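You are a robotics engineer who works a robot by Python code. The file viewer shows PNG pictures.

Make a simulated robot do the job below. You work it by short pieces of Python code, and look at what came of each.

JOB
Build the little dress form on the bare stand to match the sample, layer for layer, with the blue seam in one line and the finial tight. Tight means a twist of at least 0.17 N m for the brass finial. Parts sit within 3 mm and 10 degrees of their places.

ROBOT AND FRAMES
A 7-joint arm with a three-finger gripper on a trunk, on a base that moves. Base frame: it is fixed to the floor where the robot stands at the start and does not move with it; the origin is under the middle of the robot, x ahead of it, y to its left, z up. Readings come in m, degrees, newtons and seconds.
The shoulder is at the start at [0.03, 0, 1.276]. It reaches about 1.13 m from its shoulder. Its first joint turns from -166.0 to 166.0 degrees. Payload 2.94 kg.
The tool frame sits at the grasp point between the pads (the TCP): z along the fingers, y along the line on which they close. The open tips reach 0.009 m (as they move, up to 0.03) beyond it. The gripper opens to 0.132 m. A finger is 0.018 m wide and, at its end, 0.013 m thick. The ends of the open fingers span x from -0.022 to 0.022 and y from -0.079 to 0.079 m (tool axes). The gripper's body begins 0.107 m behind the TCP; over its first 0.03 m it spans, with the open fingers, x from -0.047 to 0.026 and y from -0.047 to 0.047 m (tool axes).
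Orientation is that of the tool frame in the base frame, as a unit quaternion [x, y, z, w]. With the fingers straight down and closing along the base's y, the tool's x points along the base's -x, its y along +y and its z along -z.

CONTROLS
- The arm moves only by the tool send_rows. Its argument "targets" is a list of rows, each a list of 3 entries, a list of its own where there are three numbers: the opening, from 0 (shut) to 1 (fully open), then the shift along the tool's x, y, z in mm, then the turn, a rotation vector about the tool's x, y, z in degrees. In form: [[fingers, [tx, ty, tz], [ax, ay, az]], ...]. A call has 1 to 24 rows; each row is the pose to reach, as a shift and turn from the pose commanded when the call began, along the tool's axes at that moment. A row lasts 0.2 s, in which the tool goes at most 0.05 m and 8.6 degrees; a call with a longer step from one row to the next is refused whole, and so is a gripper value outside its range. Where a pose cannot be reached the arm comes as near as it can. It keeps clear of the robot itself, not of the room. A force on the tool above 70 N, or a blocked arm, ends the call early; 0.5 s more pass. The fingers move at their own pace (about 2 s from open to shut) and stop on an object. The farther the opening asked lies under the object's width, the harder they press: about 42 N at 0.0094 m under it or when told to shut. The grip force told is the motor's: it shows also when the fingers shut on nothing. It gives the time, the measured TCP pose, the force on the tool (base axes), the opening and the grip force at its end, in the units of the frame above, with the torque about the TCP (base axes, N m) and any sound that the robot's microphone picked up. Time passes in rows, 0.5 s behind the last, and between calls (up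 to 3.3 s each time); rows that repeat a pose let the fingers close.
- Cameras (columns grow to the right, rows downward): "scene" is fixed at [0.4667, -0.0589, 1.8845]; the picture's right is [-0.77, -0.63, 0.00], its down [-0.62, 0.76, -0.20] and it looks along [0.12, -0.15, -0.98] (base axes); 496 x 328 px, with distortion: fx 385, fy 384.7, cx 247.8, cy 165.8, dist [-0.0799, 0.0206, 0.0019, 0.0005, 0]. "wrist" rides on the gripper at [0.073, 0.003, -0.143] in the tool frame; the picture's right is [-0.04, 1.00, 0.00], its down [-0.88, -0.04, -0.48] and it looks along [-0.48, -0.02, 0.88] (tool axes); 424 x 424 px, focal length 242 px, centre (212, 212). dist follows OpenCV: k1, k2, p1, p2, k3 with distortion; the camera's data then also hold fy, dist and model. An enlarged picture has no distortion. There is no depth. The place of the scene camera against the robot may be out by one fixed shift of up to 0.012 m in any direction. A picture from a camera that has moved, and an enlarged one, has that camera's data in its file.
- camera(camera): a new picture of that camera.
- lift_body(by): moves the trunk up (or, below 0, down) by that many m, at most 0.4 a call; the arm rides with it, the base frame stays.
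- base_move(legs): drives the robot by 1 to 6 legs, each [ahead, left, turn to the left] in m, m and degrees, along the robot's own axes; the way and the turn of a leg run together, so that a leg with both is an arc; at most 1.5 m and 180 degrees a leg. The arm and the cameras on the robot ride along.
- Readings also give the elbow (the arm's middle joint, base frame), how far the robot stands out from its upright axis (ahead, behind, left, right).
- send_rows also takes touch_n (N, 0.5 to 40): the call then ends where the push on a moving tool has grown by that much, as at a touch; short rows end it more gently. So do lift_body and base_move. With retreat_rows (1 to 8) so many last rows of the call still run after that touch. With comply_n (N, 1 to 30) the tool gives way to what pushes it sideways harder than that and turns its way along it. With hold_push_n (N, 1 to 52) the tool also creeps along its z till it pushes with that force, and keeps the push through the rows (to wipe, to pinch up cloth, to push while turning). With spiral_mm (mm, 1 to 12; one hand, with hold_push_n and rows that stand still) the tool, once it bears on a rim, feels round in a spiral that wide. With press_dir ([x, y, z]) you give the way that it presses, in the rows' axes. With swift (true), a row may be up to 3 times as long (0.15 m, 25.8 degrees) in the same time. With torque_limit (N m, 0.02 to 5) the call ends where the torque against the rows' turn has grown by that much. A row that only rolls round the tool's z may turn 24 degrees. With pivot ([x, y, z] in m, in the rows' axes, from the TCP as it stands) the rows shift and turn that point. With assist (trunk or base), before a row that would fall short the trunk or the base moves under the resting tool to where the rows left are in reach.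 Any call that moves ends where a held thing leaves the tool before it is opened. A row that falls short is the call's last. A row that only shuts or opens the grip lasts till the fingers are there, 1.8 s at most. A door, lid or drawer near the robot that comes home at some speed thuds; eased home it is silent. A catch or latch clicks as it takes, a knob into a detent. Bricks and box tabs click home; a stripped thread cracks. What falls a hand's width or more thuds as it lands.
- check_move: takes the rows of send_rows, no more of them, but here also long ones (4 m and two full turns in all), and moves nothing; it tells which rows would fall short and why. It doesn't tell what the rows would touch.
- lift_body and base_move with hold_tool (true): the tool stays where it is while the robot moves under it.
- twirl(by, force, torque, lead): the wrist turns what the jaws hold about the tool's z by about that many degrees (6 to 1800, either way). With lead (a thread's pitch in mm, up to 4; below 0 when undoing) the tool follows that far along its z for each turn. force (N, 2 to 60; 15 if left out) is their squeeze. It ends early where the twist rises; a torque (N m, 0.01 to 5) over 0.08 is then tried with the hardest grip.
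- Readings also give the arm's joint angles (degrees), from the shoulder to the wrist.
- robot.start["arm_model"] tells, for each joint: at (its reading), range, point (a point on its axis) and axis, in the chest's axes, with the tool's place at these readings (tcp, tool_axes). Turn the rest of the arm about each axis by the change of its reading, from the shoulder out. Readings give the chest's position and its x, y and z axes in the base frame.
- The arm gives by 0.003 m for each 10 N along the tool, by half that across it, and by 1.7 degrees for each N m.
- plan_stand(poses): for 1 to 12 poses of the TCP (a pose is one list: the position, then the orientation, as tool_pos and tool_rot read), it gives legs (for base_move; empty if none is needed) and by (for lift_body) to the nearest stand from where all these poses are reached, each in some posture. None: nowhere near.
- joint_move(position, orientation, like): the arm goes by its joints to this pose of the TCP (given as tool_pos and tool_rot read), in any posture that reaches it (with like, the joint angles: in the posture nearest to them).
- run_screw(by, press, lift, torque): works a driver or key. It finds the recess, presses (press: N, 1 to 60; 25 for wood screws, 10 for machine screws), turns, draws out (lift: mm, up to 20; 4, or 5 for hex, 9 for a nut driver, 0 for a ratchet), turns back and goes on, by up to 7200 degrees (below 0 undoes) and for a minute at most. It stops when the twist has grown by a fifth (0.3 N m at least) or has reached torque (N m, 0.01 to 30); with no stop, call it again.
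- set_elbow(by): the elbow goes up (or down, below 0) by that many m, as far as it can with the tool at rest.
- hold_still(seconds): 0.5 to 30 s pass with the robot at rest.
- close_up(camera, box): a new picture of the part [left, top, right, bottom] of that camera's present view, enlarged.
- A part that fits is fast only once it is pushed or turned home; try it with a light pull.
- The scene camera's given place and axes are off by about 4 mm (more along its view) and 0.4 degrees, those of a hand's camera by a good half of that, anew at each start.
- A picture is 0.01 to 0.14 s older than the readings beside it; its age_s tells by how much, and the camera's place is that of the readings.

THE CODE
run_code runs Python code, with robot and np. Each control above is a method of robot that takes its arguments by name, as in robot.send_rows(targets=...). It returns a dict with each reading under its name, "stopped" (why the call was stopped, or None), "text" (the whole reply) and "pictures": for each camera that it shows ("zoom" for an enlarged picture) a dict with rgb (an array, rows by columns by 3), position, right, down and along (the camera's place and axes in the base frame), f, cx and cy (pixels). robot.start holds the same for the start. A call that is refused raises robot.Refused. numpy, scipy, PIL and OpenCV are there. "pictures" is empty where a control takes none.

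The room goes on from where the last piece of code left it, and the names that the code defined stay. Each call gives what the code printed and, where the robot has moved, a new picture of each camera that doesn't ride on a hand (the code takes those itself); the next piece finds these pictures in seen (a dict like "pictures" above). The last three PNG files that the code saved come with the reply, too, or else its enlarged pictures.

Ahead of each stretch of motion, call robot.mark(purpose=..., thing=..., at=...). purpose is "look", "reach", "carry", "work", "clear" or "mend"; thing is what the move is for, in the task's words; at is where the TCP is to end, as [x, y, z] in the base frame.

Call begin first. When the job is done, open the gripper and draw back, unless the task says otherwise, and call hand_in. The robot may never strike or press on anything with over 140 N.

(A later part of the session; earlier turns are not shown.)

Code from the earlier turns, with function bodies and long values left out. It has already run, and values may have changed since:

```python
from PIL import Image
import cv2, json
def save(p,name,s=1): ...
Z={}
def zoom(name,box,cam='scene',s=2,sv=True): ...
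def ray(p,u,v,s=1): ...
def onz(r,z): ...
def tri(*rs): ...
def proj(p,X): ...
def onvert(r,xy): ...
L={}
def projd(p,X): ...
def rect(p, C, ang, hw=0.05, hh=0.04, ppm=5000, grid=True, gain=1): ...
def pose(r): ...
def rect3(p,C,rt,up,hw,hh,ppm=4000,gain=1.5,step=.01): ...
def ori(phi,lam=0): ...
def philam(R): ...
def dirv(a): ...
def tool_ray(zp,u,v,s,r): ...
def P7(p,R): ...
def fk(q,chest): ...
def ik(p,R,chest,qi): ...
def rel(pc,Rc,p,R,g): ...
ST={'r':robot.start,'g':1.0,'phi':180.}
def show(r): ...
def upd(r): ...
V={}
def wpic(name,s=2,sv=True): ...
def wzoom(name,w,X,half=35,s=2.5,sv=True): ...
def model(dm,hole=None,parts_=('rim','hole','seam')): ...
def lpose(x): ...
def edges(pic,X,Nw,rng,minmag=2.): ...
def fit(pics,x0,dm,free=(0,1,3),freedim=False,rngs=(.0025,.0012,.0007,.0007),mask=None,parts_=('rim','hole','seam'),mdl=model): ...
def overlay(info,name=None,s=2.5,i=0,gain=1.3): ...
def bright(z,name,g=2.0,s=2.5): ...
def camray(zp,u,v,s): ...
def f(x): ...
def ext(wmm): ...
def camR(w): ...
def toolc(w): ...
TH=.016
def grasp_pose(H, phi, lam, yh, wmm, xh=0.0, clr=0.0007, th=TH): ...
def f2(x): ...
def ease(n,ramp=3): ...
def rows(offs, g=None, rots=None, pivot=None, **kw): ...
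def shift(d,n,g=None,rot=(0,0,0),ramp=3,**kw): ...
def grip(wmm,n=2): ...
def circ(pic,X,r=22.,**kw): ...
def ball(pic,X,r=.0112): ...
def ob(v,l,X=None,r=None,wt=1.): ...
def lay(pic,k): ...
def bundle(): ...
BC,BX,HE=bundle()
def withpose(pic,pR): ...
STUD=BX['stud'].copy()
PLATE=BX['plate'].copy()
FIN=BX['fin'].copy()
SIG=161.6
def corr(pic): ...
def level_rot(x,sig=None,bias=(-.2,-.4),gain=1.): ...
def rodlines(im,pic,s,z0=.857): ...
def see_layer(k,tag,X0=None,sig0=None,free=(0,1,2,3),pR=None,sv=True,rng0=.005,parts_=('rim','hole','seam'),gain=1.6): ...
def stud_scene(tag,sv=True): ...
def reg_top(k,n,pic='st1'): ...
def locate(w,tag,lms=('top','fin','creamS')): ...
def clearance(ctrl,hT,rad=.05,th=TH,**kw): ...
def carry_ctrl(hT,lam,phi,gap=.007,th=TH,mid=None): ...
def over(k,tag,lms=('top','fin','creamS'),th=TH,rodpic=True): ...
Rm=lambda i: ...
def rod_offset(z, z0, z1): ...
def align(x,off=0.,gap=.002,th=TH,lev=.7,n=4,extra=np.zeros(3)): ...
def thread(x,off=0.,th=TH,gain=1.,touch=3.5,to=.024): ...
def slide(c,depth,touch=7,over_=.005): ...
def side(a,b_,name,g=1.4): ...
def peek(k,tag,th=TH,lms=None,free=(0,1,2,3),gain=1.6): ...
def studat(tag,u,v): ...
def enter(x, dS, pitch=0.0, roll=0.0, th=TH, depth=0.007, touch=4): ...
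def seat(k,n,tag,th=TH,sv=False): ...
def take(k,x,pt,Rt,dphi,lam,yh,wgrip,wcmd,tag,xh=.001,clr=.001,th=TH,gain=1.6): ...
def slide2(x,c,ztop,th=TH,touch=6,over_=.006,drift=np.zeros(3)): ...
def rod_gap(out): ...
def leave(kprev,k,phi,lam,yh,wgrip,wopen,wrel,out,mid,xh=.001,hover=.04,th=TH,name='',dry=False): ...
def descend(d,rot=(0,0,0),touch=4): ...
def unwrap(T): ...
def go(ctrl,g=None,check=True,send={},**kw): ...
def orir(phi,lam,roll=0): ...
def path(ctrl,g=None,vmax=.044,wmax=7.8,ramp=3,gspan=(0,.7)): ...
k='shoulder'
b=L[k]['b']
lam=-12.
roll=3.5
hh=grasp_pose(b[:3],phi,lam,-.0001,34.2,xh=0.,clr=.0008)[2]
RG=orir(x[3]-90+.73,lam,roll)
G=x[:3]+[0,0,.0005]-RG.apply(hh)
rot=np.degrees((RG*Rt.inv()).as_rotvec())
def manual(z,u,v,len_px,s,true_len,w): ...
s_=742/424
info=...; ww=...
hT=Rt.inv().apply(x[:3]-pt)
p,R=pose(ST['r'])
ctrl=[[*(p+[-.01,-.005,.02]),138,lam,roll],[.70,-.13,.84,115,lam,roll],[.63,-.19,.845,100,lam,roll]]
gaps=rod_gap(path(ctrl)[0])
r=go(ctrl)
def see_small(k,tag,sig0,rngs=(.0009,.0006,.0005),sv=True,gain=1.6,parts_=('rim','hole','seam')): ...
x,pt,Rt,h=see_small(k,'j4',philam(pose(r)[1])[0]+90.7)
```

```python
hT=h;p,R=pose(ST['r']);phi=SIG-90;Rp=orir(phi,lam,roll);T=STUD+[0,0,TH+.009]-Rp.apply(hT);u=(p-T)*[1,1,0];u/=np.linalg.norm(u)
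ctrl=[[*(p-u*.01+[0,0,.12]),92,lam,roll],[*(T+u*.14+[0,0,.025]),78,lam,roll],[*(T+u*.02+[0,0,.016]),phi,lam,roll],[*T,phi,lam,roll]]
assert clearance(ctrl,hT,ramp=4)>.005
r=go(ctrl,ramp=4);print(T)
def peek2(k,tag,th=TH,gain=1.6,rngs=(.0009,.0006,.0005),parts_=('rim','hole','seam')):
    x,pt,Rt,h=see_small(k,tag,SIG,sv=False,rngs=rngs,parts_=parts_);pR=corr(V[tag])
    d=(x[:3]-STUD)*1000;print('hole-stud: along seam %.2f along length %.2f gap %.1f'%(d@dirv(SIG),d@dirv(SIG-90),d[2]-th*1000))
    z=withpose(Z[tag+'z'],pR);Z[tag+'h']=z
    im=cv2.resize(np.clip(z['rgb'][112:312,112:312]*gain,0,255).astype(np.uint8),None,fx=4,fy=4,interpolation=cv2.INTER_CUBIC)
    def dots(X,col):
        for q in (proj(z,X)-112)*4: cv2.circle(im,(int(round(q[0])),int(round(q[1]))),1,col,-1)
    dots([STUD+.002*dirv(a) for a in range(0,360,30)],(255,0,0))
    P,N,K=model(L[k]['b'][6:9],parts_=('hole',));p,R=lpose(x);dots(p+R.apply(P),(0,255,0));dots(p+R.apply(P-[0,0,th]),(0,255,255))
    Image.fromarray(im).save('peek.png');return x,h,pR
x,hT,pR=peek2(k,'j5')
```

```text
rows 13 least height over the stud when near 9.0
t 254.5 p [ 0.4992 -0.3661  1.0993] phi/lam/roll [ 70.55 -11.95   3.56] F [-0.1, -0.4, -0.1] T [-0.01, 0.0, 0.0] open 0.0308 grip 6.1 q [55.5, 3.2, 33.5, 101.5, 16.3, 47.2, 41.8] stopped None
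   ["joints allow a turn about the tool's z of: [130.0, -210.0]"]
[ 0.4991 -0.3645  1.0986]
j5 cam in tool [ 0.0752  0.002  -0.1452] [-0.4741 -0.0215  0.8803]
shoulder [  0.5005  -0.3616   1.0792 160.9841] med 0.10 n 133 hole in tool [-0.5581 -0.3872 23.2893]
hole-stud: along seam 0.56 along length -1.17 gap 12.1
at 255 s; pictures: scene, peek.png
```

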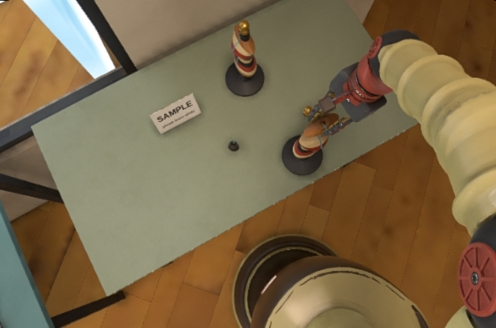

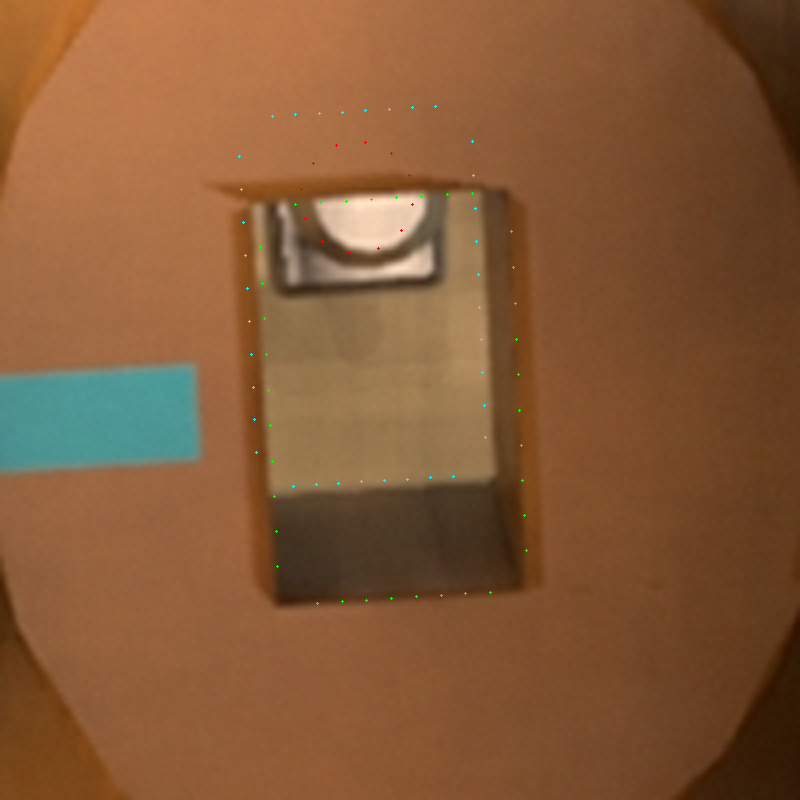

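```python
dS=studat('j5',366,194);e0=(np.array(ST['r']['tool_pos'])-T)*[1,1,0]
enter(x,dS+.2*e0,depth=.007,touch=3)
x,hT,pR=peek2(k,'j6')
```

```text
stud seen - model [ 0.3421 -0.0383  0.    ]
enter [ 1.2619  0.5746 -0.    ] 12.12251149589938 [0.     0.     0.6159]
t 256.3 p [ 0.5002 -0.3644  1.0818] phi/lam/roll [ 70.98 -11.91   3.44] F [-0.9, 0.2, -0.8] T [0.01, 0.01, -0.02] open 0.0308 grip 6.4 q [55.1, 4.4, 34.5, 101.4, 16.7, 45.2, 40.9] stopped None
   ["joints allow a turn about the tool's z of: [130.0, -210.0]"]
j6 cam in tool [ 0.0738  0.0012 -0.143 ] [-0.4736 -0.0196  0.8804]
shoulder [  0.5009  -0.3604   1.0591 161.5933] med 0.09 n 133 hole in tool [-0.5635 -0.3849 23.3245]
hole-stud: along seam 0.60 along length 0.00 gap -7.9
at 256 s; pictures: scene, peek.png
```

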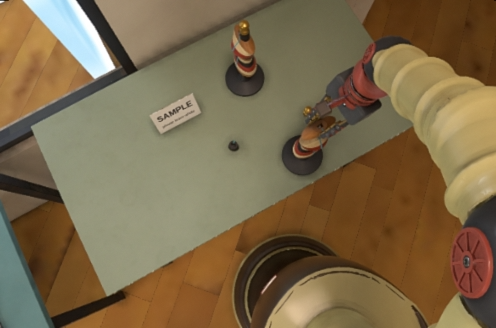

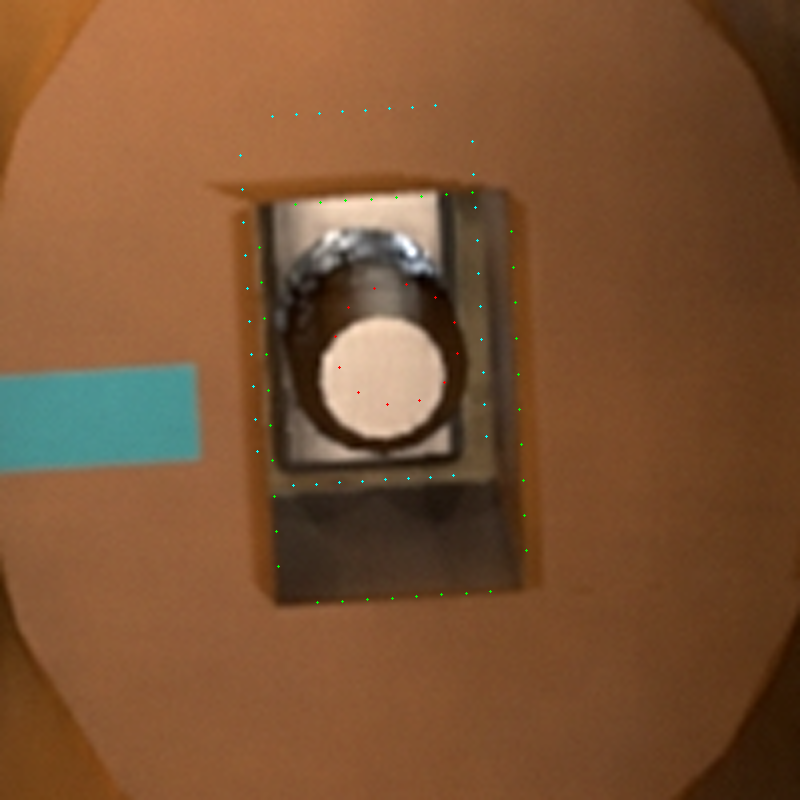

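```python
dS=studat('j6',383-4,378-2);c=(STUD+dS-x[:3])*[1,1,0];print(c@dirv(SIG),c@dirv(SIG-90))
r=slide2(x,c*.7,PLATE[2]+10*TH,touch=5)
x,pt,Rt,h=see_small(k,'j7',SIG,parts_=('rim','seam'),rngs=(.002,.001,.0006));print((x[:3]-PLATE)*1000)
```

```text
stud seen - model [-0.8996 -0.762   0.    ]
1.6052640517190988e-05 -0.0010105927611981887
slide [-0.234  -0.6677 -0.    ] 41.84526467597705
t 260.7 p [ 0.5004 -0.366   1.0378] phi/lam/roll [ 70.98 -11.91   3.44] F [-0.7, -0.4, -1.1] T [-0.03, -0.01, -0.03] open 0.0303 grip 4.3 q [55.3, 7.7, 37.1, 100.4, 18.3, 40.6, 38.7] stopped stopped in row 16: the force on the tool changed by as much as was asked; the commanded pose now lies on the row's line, as far along as the tool got
   ["joints allow a turn about the tool's z of: [130.0, -210.0]", "stopped in row 16: the force on the tool changed by as much as was asked; the commanded pose now lies on the row's line, as far along as the tool got"]
j7 cam in tool [ 0.0742  0.0013 -0.144 ] [-0.4736 -0.0193  0.8806]
shoulder [  0.5016  -0.3618   1.0148 161.7623] med 0.07 n 97 hole in tool [-0.5488 -0.1208 24.6741]
[  0.2179  -1.1254 157.5429]
at 261 s; pictures: scene, g.png
```

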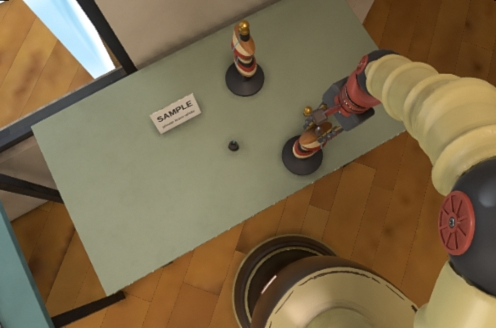

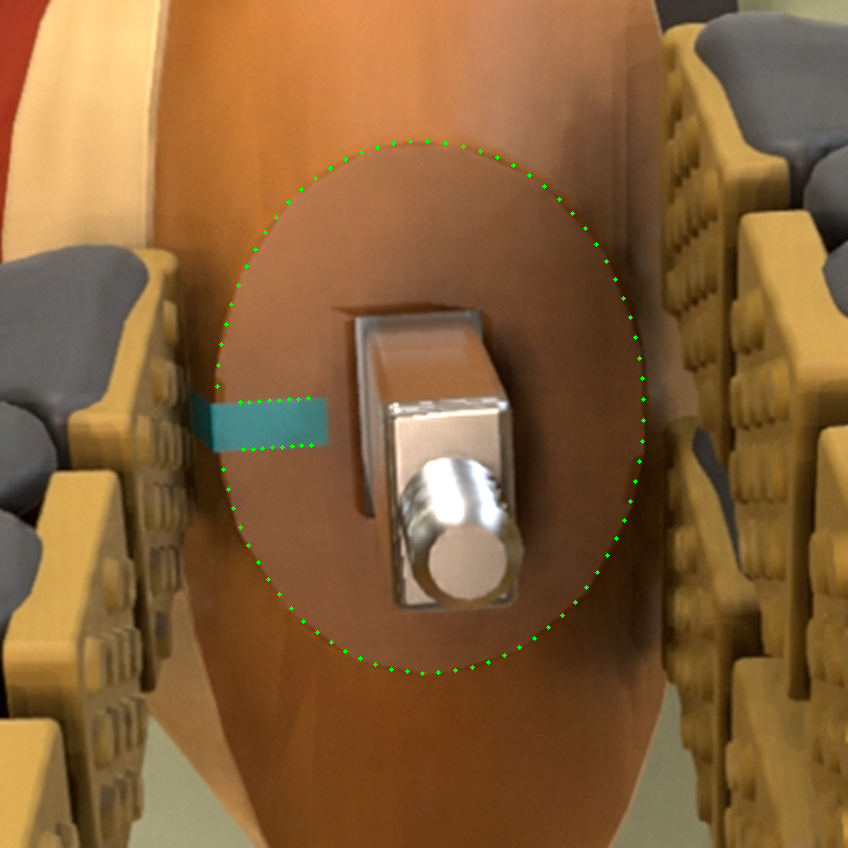

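```python
k='neck';b=L[k]['b'];print(b);lam=-20.;THN=.024
b[6:9]=12.75
leave('brown shoulder layer',k,(b[3]-90)%360,lam,0.,26,46,46,[.01*dirv(71)+[0,0,.045],.09*dirv(65)+[0,0,.045]],[[.66,-.24,.97,170,-18]],name='dark neck',xh=.0027,th=THN,hover=.045)
stud_scene('st10',sv=False);TOP=reg_top('shoulder',10,'st10')
x,pt,Rt,h=see_layer(k,'k1',gain=2.2,rng0=.003)
```

```text
[  0.6772  -0.2493   0.7857 -63.8983   0.       0.      12.9005  12.6803  12.6833  13.3304   7.6382]
gaps (rod, sample) mm [(28, 194), (27, 193), (44, 188), (55, 180), (59, 173), (56, 168), (56, 156), (60, 148), (70, 143), (82, 141), (93, 139), (100, 129), (105, 115), (112, 105), (121, 101), (131, 102), (143, 109), (155, 111), (159, 114), (163, 118), (167, 118), (168, 118)]
t 261.8 p [ 0.5    -0.3661  1.0376] phi/lam/roll [ 71.05 -11.92   3.45] F [-0.1, -0.3, -0.3] T [-0.02, 0.02, 0.03] open 0.046 grip 0.1 q [55.3, 7.7, 37.1, 100.4, 18.2, 40.6, 38.7] stopped None
   ['mean force: [0.03, 0.09, -0.01]', "joints allow a turn about the tool's z of: [130.0, -210.0]"]
t 266.6 p [ 0.6819 -0.2451  0.8436] phi/lam/roll [206.06 -20.1    0.04] F [-0.2, -0.1, 0.2] T [0.02, -0.02, 0.0] open 0.046 grip 0.0 q [18.6, 41.0, 36.0, 75.0, -20.1, 44.2, -28.3] stopped None
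   ["joints allow a turn about the tool's z of: [200.0, -140.0]"]
stud moved mm [-0.1223 -0.5245  0.    ] [[1.02, -0.77, 0.82], [15.77, 3.35, 0.91]]
on stand shoulder [-0.0003  0.0002  0.16  ] 161.39156972109006 0.11830757881313606
k1 cam in tool [ 0.0728  0.0042 -0.1449] [-0.4748 -0.0188  0.8799]
neck [  0.6782  -0.2483   0.788  -64.5654   0.       0.    ] med 0.07 n 133 hole in tool [-13.2613  -2.9764  56.1823]
at 267 s; pictures: scene, k1f.png
```

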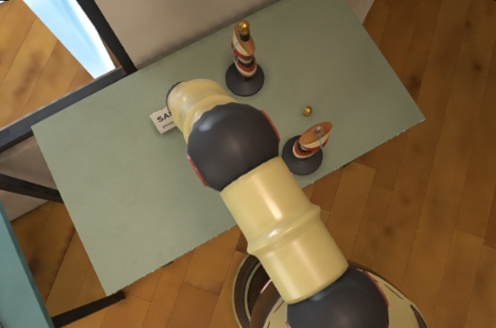

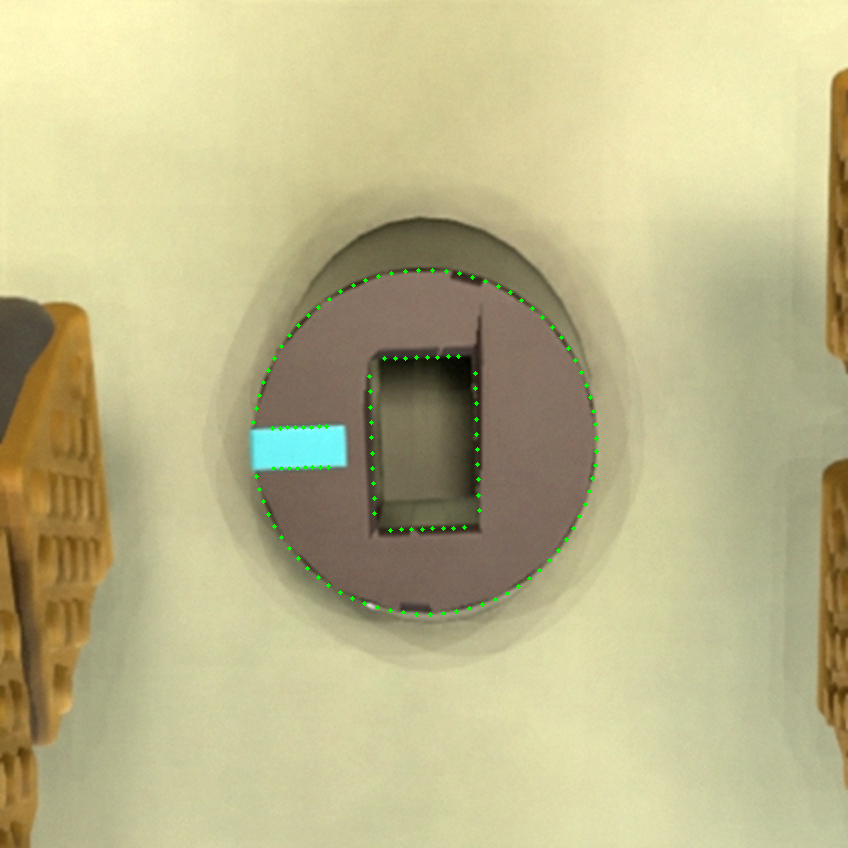

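```python
b[6:9]=12.88;o=corr(V['k1'])[0];x[:3]=onz((o,x[:3]-o),.7857)
G,RG,hh=grasp_pose(x[:3],x[3]-90,lam,0.,26,xh=.0027,clr=.003,th=THN);rot=np.degrees((RG*Rt.inv()).as_rotvec());print((G-pt)*1000,rot,hh)
r=descend(G-pt,[0,0,rot[2]]);assert not r['stopped']
r=grip(20.5,3);hT=hh
x,pt,Rt,hT=see_small(k,'k2',x[3],rngs=(.002,.001,.0006),gain=2.2)
assert r['grip_force']>10 and abs(r['opening']-.0255)<.003
dphi=(philam(Rt)[0]-x[3]+180)%360-180;print(dphi);assert abs(dphi+90)<4
p,_=pose(ST['r']);phi=SIG+dphi;T=STUD+[0,0,THN+.009]-ori(phi,lam).apply(hT);u=(p-T)*[1,1,0];u/=np.linalg.norm(u)
ctrl=[[*(p+[0,0,.10]),196,lam],[*(T+u*.15+[0,0,.025]),125,lam],[*(T+u*.02+[0,0,.016]),phi+6,lam],[*T,phi,lam]]
assert clearance(ctrl,hT,th=THN)>.005
gaps=rod_gap(path(ctrl)[0]);print(gaps);assert min(g[1] for g in gaps)>30 and min(g[0] for g in gaps)>15
robot.mark(purpose='carry',thing='dark neck',at=[.499,-.368,1.055])
r=go(ctrl);print(T)
x,hT,pR=peek2(k,'k3',th=THN,gain=2.)
```

```text
[  2.5273  -1.9315 -44.8872] [-0.119  -0.2747 -0.4017] [0.0027 0.     0.0166]
t 269.1 p [ 0.6866 -0.2449  0.7978] phi/lam/roll [205.93 -20.18   0.15] F [0.1, -0.2, -0.2] T [-0.01, 0.0, -0.01] open 0.046 grip 0.1 q [18.5, 46.6, 36.2, 71.1, -20.8, 42.4, -27.2] stopped None
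   ["joints allow a turn about the tool's z of: [200.0, -140.0]"]
t 270.5 p [ 0.6869 -0.2448  0.7979] phi/lam/roll [206.04 -20.18   0.17] F [-0.5, -0.3, -0.2] T [0.03, 0.04, 0.01] open 0.0259 grip 21.2 q [18.5, 46.6, 36.1, 71.0, -20.7, 42.5, -27.4] stopped None
   ['mean force: [0.07, 0.27, -0.02]', "joints allow a turn about the tool's z of: [200.0, -140.0]"]
k2 cam in tool [ 0.0745  0.0046 -0.1441] [-0.4762 -0.0213  0.8791]
neck [  0.6773  -0.2478   0.7852 -63.7861] med 0.07 n 133 hole in tool [ 4.9181 -0.0259 17.074 ]
-90.35738779216422
rows 20 least height over the stud when near 9.0
[(171, 117), (169, 115), (163, 108), (157, 100), (144, 94), (131, 84), (119, 85), (108, 91), (98, 105), (88, 123), (81, 136), (73, 143), (60, 150), (49, 150), (39, 152), (35, 157), (30, 167), (29, 181), (35, 191), (37, 196)]
t 275.1 p [ 0.4952 -0.3721  1.0975] phi/lam/roll [ 71.4  -19.81   0.06] F [0.4, 0.3, -0.4] T [0.0, -0.02, -0.01] open 0.0259 grip 21.1 q [58.1, 9.1, 31.9, 96.4, 18.4, 56.7, 38.4] stopped None
   ["joints allow a turn about the tool's z of: [130.0, -210.0]"]
[ 0.4981 -0.3706  1.0984]
k3 cam in tool [ 0.0744  0.001  -0.1442] [-0.4749 -0.0194  0.8798]
neck [  0.4966  -0.3621   1.0844 161.8304] med 0.10 n 133 hole in tool [ 4.7748 -0.0569 17.4222]
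hole-stud: along seam 4.08 along length -2.91 gap 9.3
at 275 s; pictures: scene, g.png, peek.png
```

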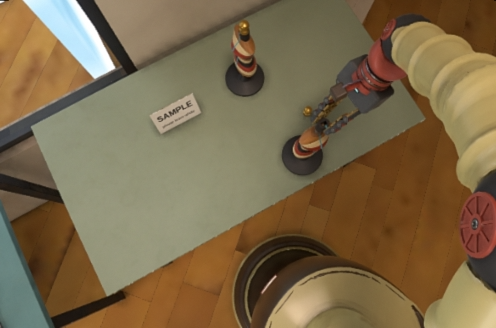

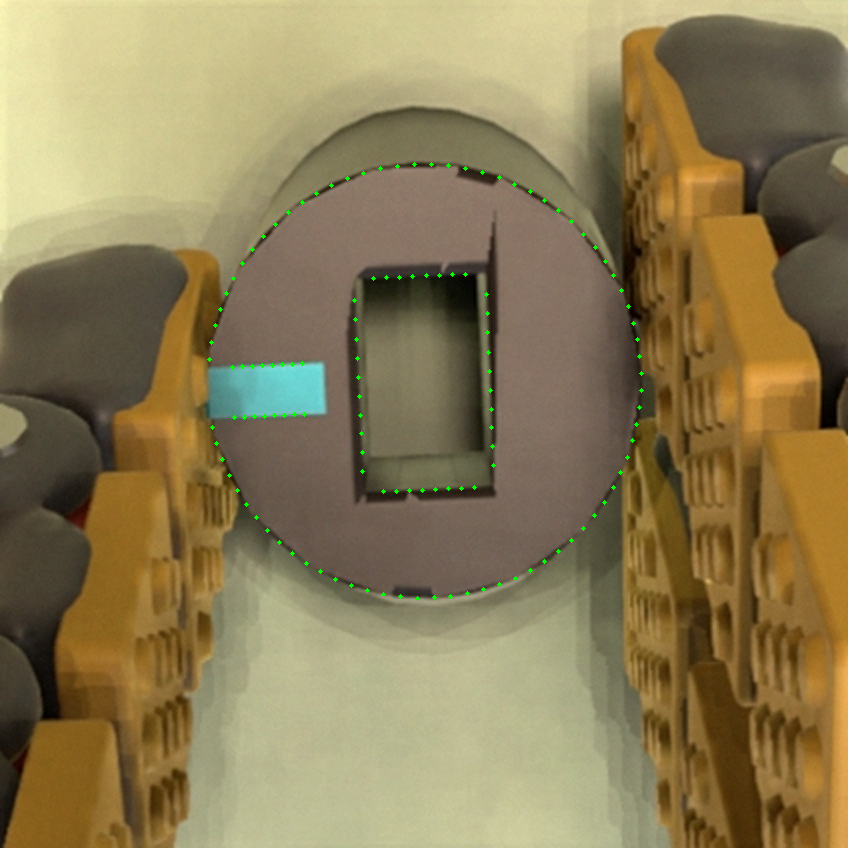

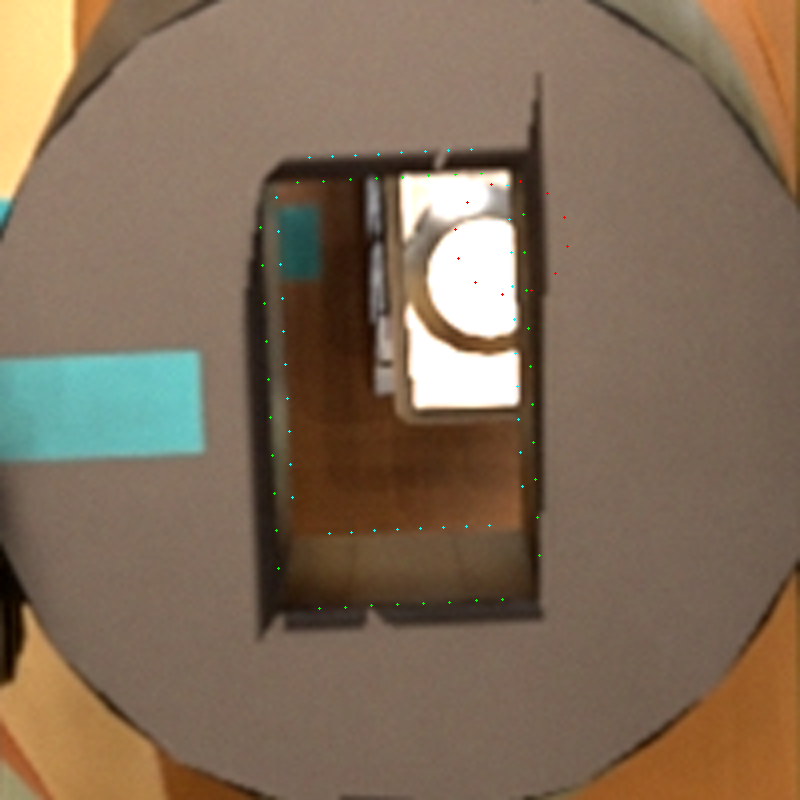

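```python
dS=studat('k3',488,276);e0=(np.array(ST['r']['tool_pos'])-T)*[1,1,0]
enter(x,dS+.2*e0,depth=.006,th=THN)
x,hT,pR=peek2(k,'k4',th=THN,gain=2.)
```

```text
stud seen - model [-1.2393 -0.9782  0.    ]
enter [ 2.9802  0.1885 -0.    ] 9.322139470054891 [ 0.      0.     -0.2304]
t 276.9 p [ 0.4988 -0.3696  1.0822] phi/lam/roll [ 70.69 -20.28   0.27] F [0.0, -0.5, -0.1] T [-0.02, 0.01, -0.02] open 0.0259 grip 21.3 q [58.0, 10.2, 32.7, 96.3, 19.4, 55.2, 37.8] stopped None
   ["joints allow a turn about the tool's z of: [130.0, -210.0]"]
k4 cam in tool [ 0.073   0.0011 -0.1447] [-0.475  -0.0183  0.8798]
neck [  0.5003  -0.3612   1.0686 161.1192] med 0.08 n 133 hole in tool [ 4.5744  0.0724 17.8232]
hole-stud: along seam 0.91 along length -0.84 gap -6.4
at 277 s; pictures: scene, peek.png
```

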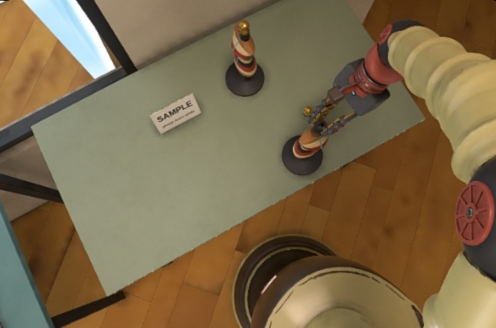

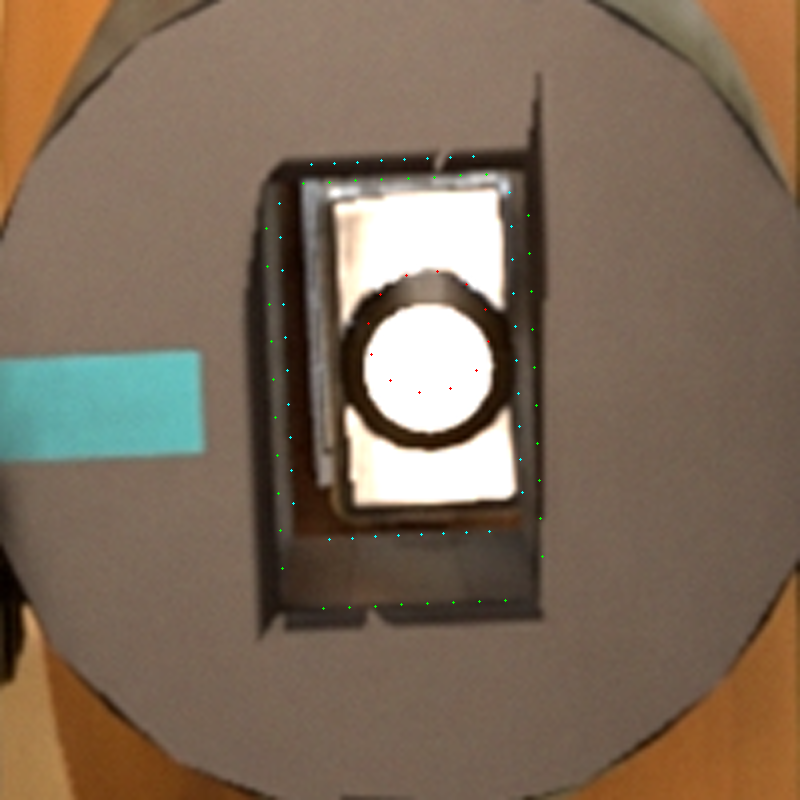

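```python
dS=studat('k4',429+1,368+1);c=(STUD+dS-x[:3])*[1,1,0];print(c@dirv(SIG),c@dirv(SIG-90))
r=slide2(x,c*.9,PLATE[2]+10*TH+THN,th=THN,touch=6)
x,pt,Rt,h=see_small(k,'k5',SIG,parts_=('rim','seam'),rngs=(.002,.001,.0006),gain=2.);print((x[:3]-PLATE)*1000)
```

```text
stud seen - model [-0.3834 -1.1611  0.    ]
-0.0009163898097361767 -0.00038156964149658736
slide [ 0.6742 -0.5862 -0.    ] 27.33149739086027
t 281.1 p [ 0.4995 -0.3711  1.0533] phi/lam/roll [ 70.85 -20.28   0.3 ] F [-1.7, 0.4, -0.9] T [0.02, 0.06, 0.0] open 0.0259 grip 21.5 q [57.9, 12.5, 34.1, 95.5, 20.1, 52.4, 36.7] stopped stopped in row 17: the force on the tool changed by as much as was asked; the commanded pose now lies on the row's line, as far along as the tool got
   ["joints allow a turn about the tool's z of: [130.0, -210.0]", "stopped in row 17: the force on the tool changed by as much as was asked; the commanded pose now lies on the row's line, as far along as the tool got"]
k5 cam in tool [ 0.074   0.0014 -0.1445] [-0.4752 -0.0223  0.8796]
neck [  0.5009  -0.3617   1.0397 161.0967] med 0.08 n 97 hole in tool [ 4.4972  0.0077 18.0223]
[ -0.514   -1.0226 182.4247]
at 281 s; pictures: scene, g.png
```

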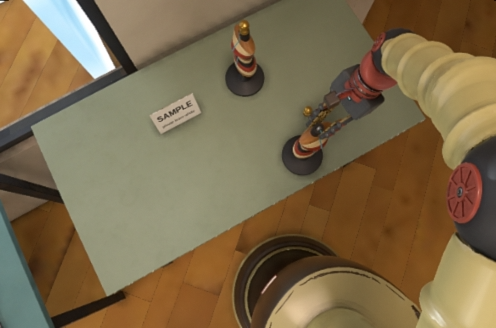

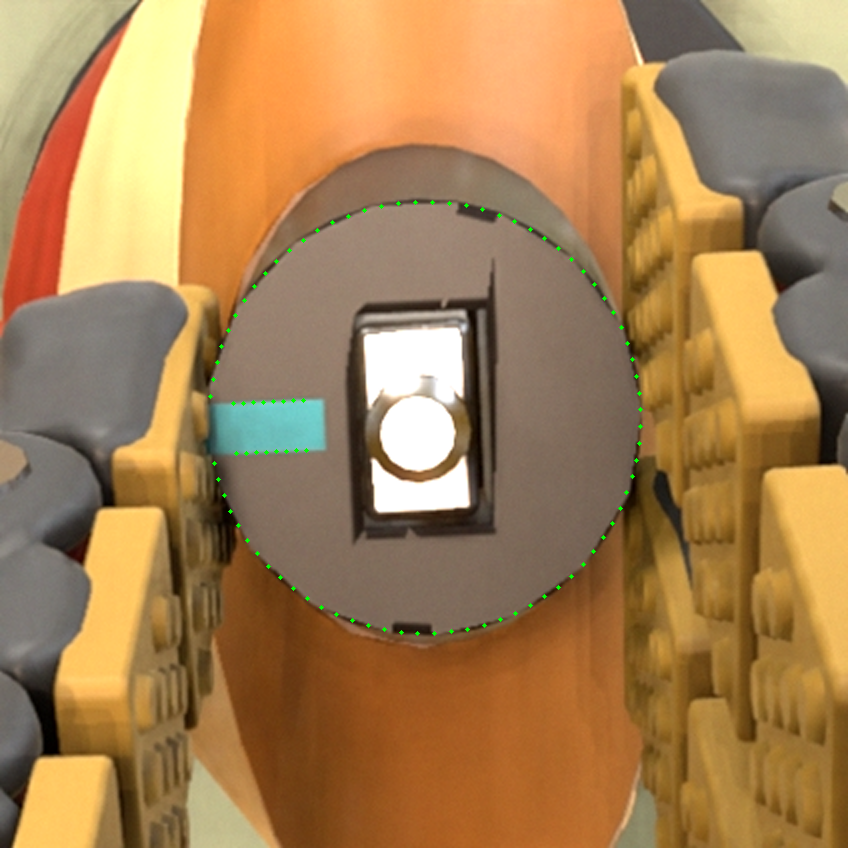

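```python
ZT=.7618;phi=71.6;lam=0.
hF=np.array([.0006,.0004,ext(21.5)+.004])   # the finial's foot, in the tool
G=np.r_[FIN[:2],ZT]-ori(phi,0).apply(hF);p,R=pose(ST['r'])
ctrl=[[*(p+[0,0,.06]),71,-18],[.585,-.485,1.11,phi,-6],[G[0]+.005,G[1]-.008,.97,phi,0],[G[0],G[1],G[2]+.05,phi,0]]
out=path(ctrl)[0];print(rod_gap(out));print([(round(1000*np.linalg.norm((o[0]-STUD)[:2])),round(o[0][2],3)) for o in out])
robot.mark(purpose='clear',thing='dark neck',at=p.tolist());grip(42,1)
robot.mark(purpose='reach',thing='brass finial',at=G.tolist())
go(ctrl)
w=wpic('m1',s=1.5);ww=withpose(w,corr(w));z=withpose(wzoom('m1z',ww,FIN-[0,0,.01],sv=False),corr(w));bright(z,'f.png',1.4)
```

```text
[(27, 193), (25, 184), (40, 156), (52, 128), (74, 109), (88, 105), (88, 107), (87, 109), (85, 111), (82, 112), (80, 113), (79, 113)]
[(11, np.float64(1.067)), (21, np.float64(1.092)), (56, np.float64(1.11)), (97, np.float64(1.11)), (133, np.float64(1.091)), (147, np.float64(1.053)), (147, np.float64(1.011)), (144, np.float64(0.97)), (142, np.float64(0.929)), (139, np.float64(0.887)), (137, np.float64(0.86)), (136, np.float64(0.846))]
t 281.9 p [ 0.5    -0.3712  1.0532] phi/lam/roll [ 70.87 -20.26   0.14] F [1.2, 0.3, 0.1] T [0.01, 0.0, 0.01] open 0.0419 grip 0.2 q [57.9, 12.5, 34.1, 95.5, 20.1, 52.5, 36.7] stopped None
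   ['mean force: [-1.0, 0.43, 0.21]', "joints allow a turn about the tool's z of: [130.0, -210.0]"]
t 284.8 p [ 0.57   -0.4783  0.8457] phi/lam/roll [71.45 -0.12  0.23] F [0.1, -0.3, -0.1] T [-0.01, 0.0, 0.02] open 0.0419 grip 0.1 q [50.8, 38.1, 36.8, 76.4, 0.5, 28.3, 57.3] stopped None
   ["joints allow a turn about the tool's z of: [110.0, -230.0]"]
m1 cam in tool [ 0.0737  0.0018 -0.1437] [-0.4765 -0.0229  0.8789]
at 285 s; pictures: scene, m1.png, f.png
```

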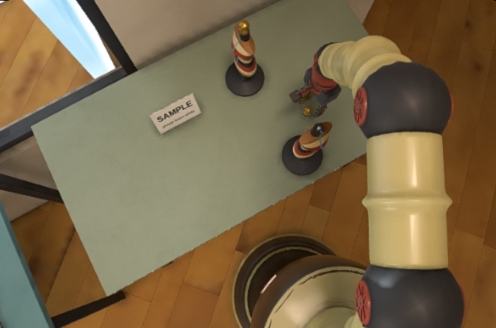

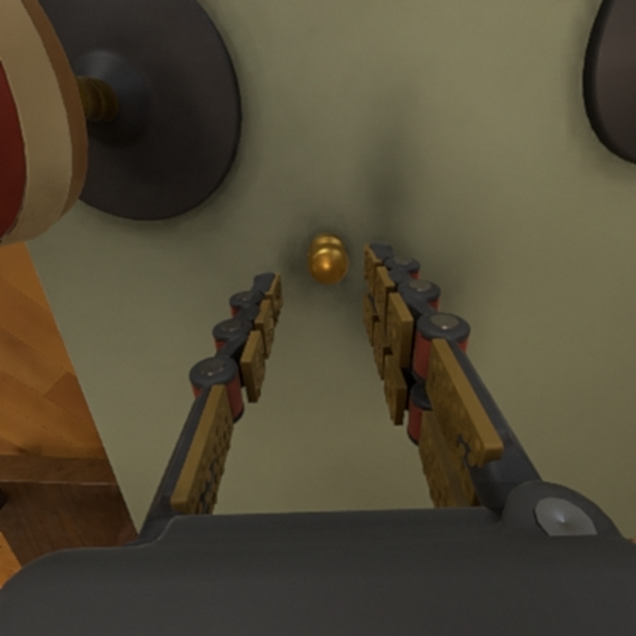

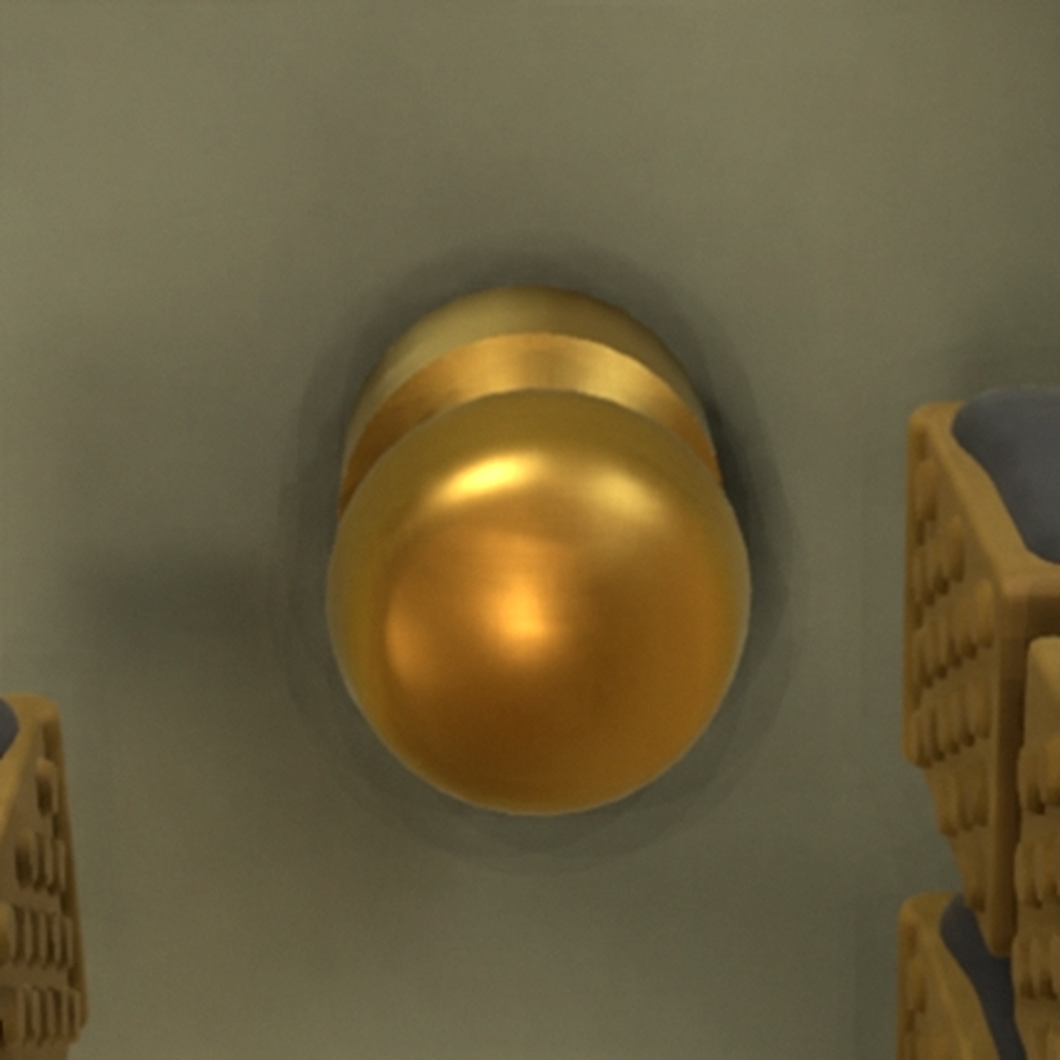

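```python
def ballfit(z,X,r):
    d=np.array(X)-z['position'];d/=np.linalg.norm(d);yaw=np.degrees(np.arctan2(-d[1],-d[0]));pit=np.degrees(np.arccos(-d[2]))
    x,info=fit(z,[*X,yaw,pit,0],(r*1000,)*3,free=(0,1,2),rngs=(.0012,.0007,.0005),parts_=('rim',));return x[:3],info
def arcfit(z,X,r,half=60,rngs=(.0008,.0005,.0005),free=(0,1)):
    d=z['position']-np.array(X);yaw=np.degrees(np.arctan2(d[1],d[0]))
    x,info=fit(z,[*X,yaw],(r*1000,)*3,free=free,rngs=rngs,parts_=('rim',),mask=lambda P,K:np.abs(np.degrees(np.arctan2(P[:,1],P[:,0])))<half);return x[:3],info
B=onz(ray(z,538.5,602.5,2.5),.7876);Bf,info=ballfit(z,B,.012);print('ball',B,Bf,info['med'])
za=withpose(Z['a4f'],BC['a4']);Ba,info=ballfit(za,FIN,.012);print('ball in a4',Ba,info['med'])
for nm,uv in [('collar top',(535,333)),('collar foot',(532,286))]:
    for rc in (.011,.0115,.012):
        Y=onvert(ray(z,*uv,2.5),B[:2]+rc*dirv(phi)[:2]);C,info=arcfit(z,np.r_[B[:2],Y[2]],rc,half=70);print(nm,rc,Y[2].round(4),((C-B)*1000)[:2],round(info['med'],3))
pt,Rt=toolc(ww);print(pt,Rt.inv().apply(B-pt)*1000,philam(Rt))
```

```text
ball [ 0.5724 -0.4777  0.7876] [ 0.5729 -0.4761  0.792 ] 0.08639232392926002
ball in a4 [ 0.5731 -0.4732  0.7933] 0.09370123148460263
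collar top 0.011 0.7706 [0.1285 0.1422] 0.118
collar top 0.0115 0.7723 [0.0764 0.0913] 0.056
collar top 0.012 0.7741 [ 0.0811 -0.0356] 0.041
collar foot 0.011 0.7599 [0.2832 0.0745] 0.085
collar foot 0.0115 0.7618 [0.162 0.063] 0.039
collar foot 0.012 0.7636 [0.0385 0.0165] 0.063
[ 0.5682 -0.4787  0.8471] [ 2.1429  3.4084 59.4714] (np.float64(71.2015192048908), np.float64(-0.11044801491194421), np.float64(0.26542969908591135))
at 285 s; pictures: none, as the robot has not moved
```

```python
RB=.01225;HB=.0258
hF=np.array([.0006,.0003,ext(24)+.004]);hB=hF-[0,0,HB]
def see_ball(tag,h0,sv=True):
    w=wpic(tag,sv=False);pR=corr(w);ww=withpose(w,pR);pt,Rt=toolc(ww);X=pt+Rt.apply(h0)
    z=withpose(wzoom(tag+'z',ww,X-[0,0,.012],sv=False),pR);Z[tag+'c']=z
    d=X-z['position'];d/=np.linalg.norm(d);yaw=np.degrees(np.arctan2(-d[1],-d[0]));pit=np.degrees(np.arccos(-d[2]))
    x,info=fit(z,[*X,yaw,pit,0],(RB*1000,)*3,free=(0,1),rngs=(.003,.002),parts_=('rim',),mask=lambda P,K:P[:,0]<5)
    B,info=ballfit(z,x[:3],RB);h=Rt.inv().apply(B-pt);print('ball',B,'in tool',h*1000,round(info['med'],3),np.round(philam(Rt),2))
    if sv: overlay(info,'g.png',s=2,gain=1.4)
    return B,pt,Rt,h
d=B-Rt.apply(hB)-pt+[0,0,.003];print(d)
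r=shift(d,5,ramp=2,touch_n=4)
B,pt,Rt,h=see_ball('m2',hB+[0,0,.003])
```

```text
[ 0.0037  0.0005 -0.0483]
t 287.2 p [ 0.5757 -0.478   0.797 ] phi/lam/roll [71.45 -0.12  0.23] F [-0.7, -0.1, 0.4] T [0.01, 0.01, 0.0] open 0.0419 grip 0.1 q [50.4, 43.8, 37.3, 72.6, 0.5, 25.9, 57.6] stopped None
   ["joints allow a turn about the tool's z of: [110.0, -230.0]"]
m2 cam in tool [ 0.0739  0.001  -0.1432] [-0.4768 -0.0212  0.8787]
ball [ 0.5729 -0.4772  0.7873] in tool [ 0.7068 -0.8592 10.5877] 0.064 [71.26 -0.09  0.35]
at 287 s; pictures: scene, g.png
```

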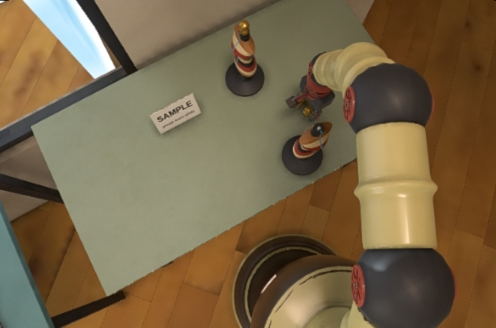

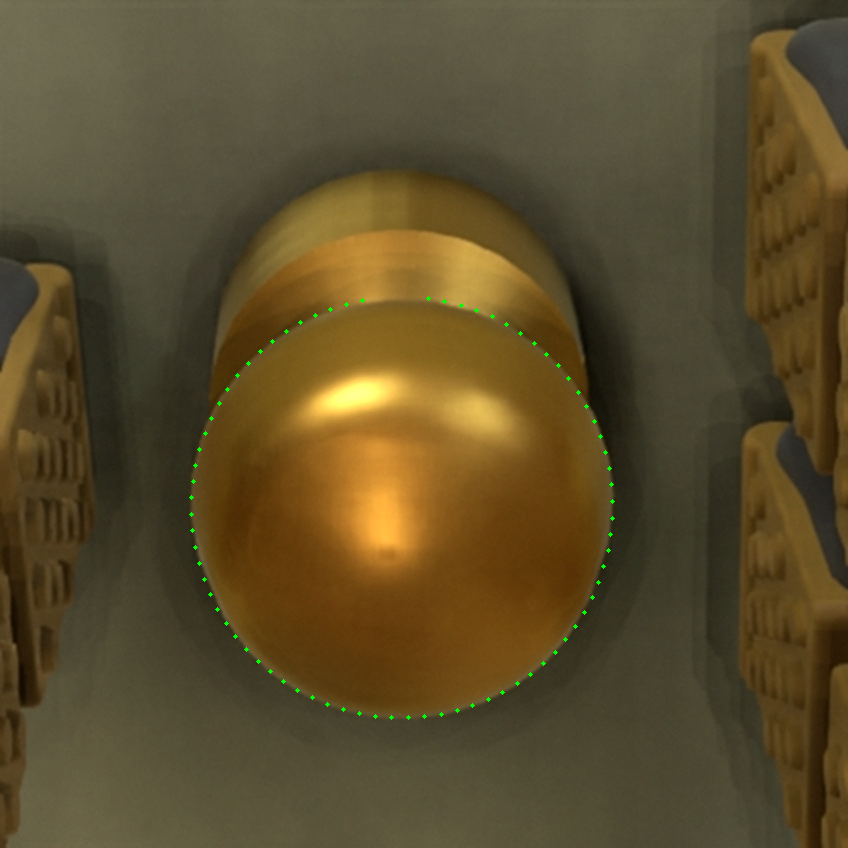

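```python
d=Rt.apply(np.array([0,-.0009,.0025]))
r=rows(np.array([d*.6,d,d,d,d]),g=[42/132,42/132,18/132,18/132,18/132])
B,pt,Rt,h=see_ball('m3',hB)
z=Z['m3c']
for nm,hh_,rc in [('collar top',.0115,.0118),('foot',0.,.0116)]:
    C,info=arcfit(z,B-[0,0,HB-hh_],rc,half=65,rngs=(.001,.0006,.0005));print(nm,Rt.inv().apply(C-B)*1000,round(info['med'],3))
z2=Z['m2c'];B2=ballfit(z2,[.5729,-.4772,.7873],RB)[0]
for nm,hh_,rc in [('collar top',.0115,.0118),('foot',0.,.0116)]:
    C,info=arcfit(z2,B2-[0,0,HB-hh_],rc,half=65,rngs=(.001,.0006,.0005));print('standing',nm,Rt.inv().apply(C-B2)*1000,round(info['med'],3))
```

```text
t 289.1 p [ 0.5732 -0.4768  0.794 ] phi/lam/roll [71.45 -0.12  0.23] F [0.8, -0.2, 0.6] T [0.02, 0.0, -0.03] open 0.0237 grip 20.4 q [50.4, 43.9, 37.4, 72.7, 0.5, 25.6, 57.6] stopped None
   ['mean force: [0.35, -0.33, -0.37]', "joints allow a turn about the tool's z of: [110.0, -230.0]"]
m3 cam in tool [ 0.0736  0.0018 -0.1445] [-0.4766 -0.0226  0.8788]
ball [ 0.5715 -0.4777  0.7878] in tool [-0.3517  0.126   8.4057] 0.056 [71.17 -0.1   0.3 ]
collar top [-0.1189 -0.0535 14.2997] 0.032
foot [-0.1713 -0.072  25.7997] 0.03
standing collar top [-0.1003 -0.0412 14.2998] 0.017
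standing foot [-0.1376 -0.1065 25.7996] 0.026
at 289 s; pictures: scene, g.png
```

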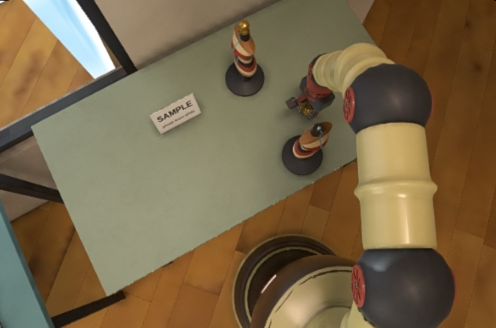

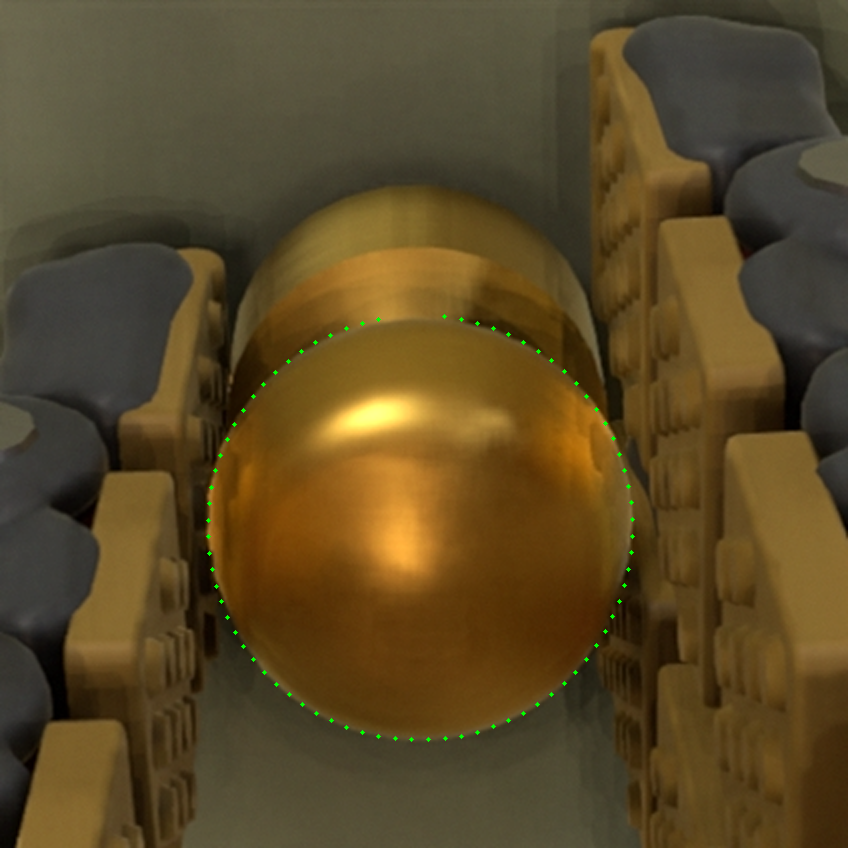

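```python
hB=h;hF=hB+[0,0,HB];p,R=pose(ST['r']);T=STUD+[0,0,.014]-ori(phi,0).apply(hF);u=(p-T)*[1,1,0];u/=np.linalg.norm(u)
ctrl=[[*(p+[0,0,.15]),phi,0],[*(T+u*.125+[0,0,.022]),phi,0],[*(T+u*.015+[0,0,.012]),phi,0],[*T,phi,0]]
assert clearance(ctrl,hF,rad=.045,th=0.)>.005;print(rod_gap(path(ctrl)[0]))
robot.mark(purpose='carry',thing='brass finial',at=(T-[0,0,.016]).tolist())
r=go(ctrl);print(T)
B,pt,Rt,h=see_ball('m4',hB,sv=False);w=V['m4'];pR=corr(w);ww=withpose(w,pR)
NT=np.r_[STUD[:2],1.0413]
z=withpose(wzoom('m4n',ww,NT+[0,0,.008],sv=False),pR);Z['m4n']=z
im=cv2.resize(np.clip(z['rgb']*1.6,0,255).astype(np.uint8),None,fx=2.5,fy=2.5,interpolation=cv2.INTER_CUBIC)
for q in proj(z,[NT+.01288*dirv(a) for a in range(0,360,6)]+[STUD+.002*dirv(a) for a in range(0,360,30)]): cv2.circle(im,(int(q[0]*2.5),int(q[1]*2.5)),1,(255,0,0),-1)
Image.fromarray(im).save('f.png');zoom('m4s',[280,105,362,159],s=2.5);print((B-STUD)*1000)
```

```text
rows 12 least height over the stud when near 14.0
[(79, 112), (79, 112), (79, 112), (78, 113), (77, 113), (75, 114), (72, 115), (61, 120), (48, 138), (34, 166), (35, 186), (36, 196)]
t 291.9 p [ 0.5029 -0.3591  1.0979] phi/lam/roll [71.35  0.44 -0.17] F [-0.4, -0.2, -1.4] T [0.0, 0.0, -0.04] open 0.0237 grip 20.7 q [47.7, 0.4, 34.0, 104.1, -0.5, 41.2, 61.1] stopped None
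   ["joints allow a turn about the tool's z of: [110.0, -230.0]"]
[ 0.5014 -0.3603  1.0992]
m4 cam in tool [ 0.0732  0.0011 -0.1445] [-0.4732 -0.0198  0.8807]
ball [ 0.5008 -0.36    1.0907] in tool [-0.6243  0.1456  9.0511] 0.048 [71.21  0.24  0.02]
[-0.5769  0.5931 39.6413]
at 292 s; pictures: scene, f.png, m4s.png
```

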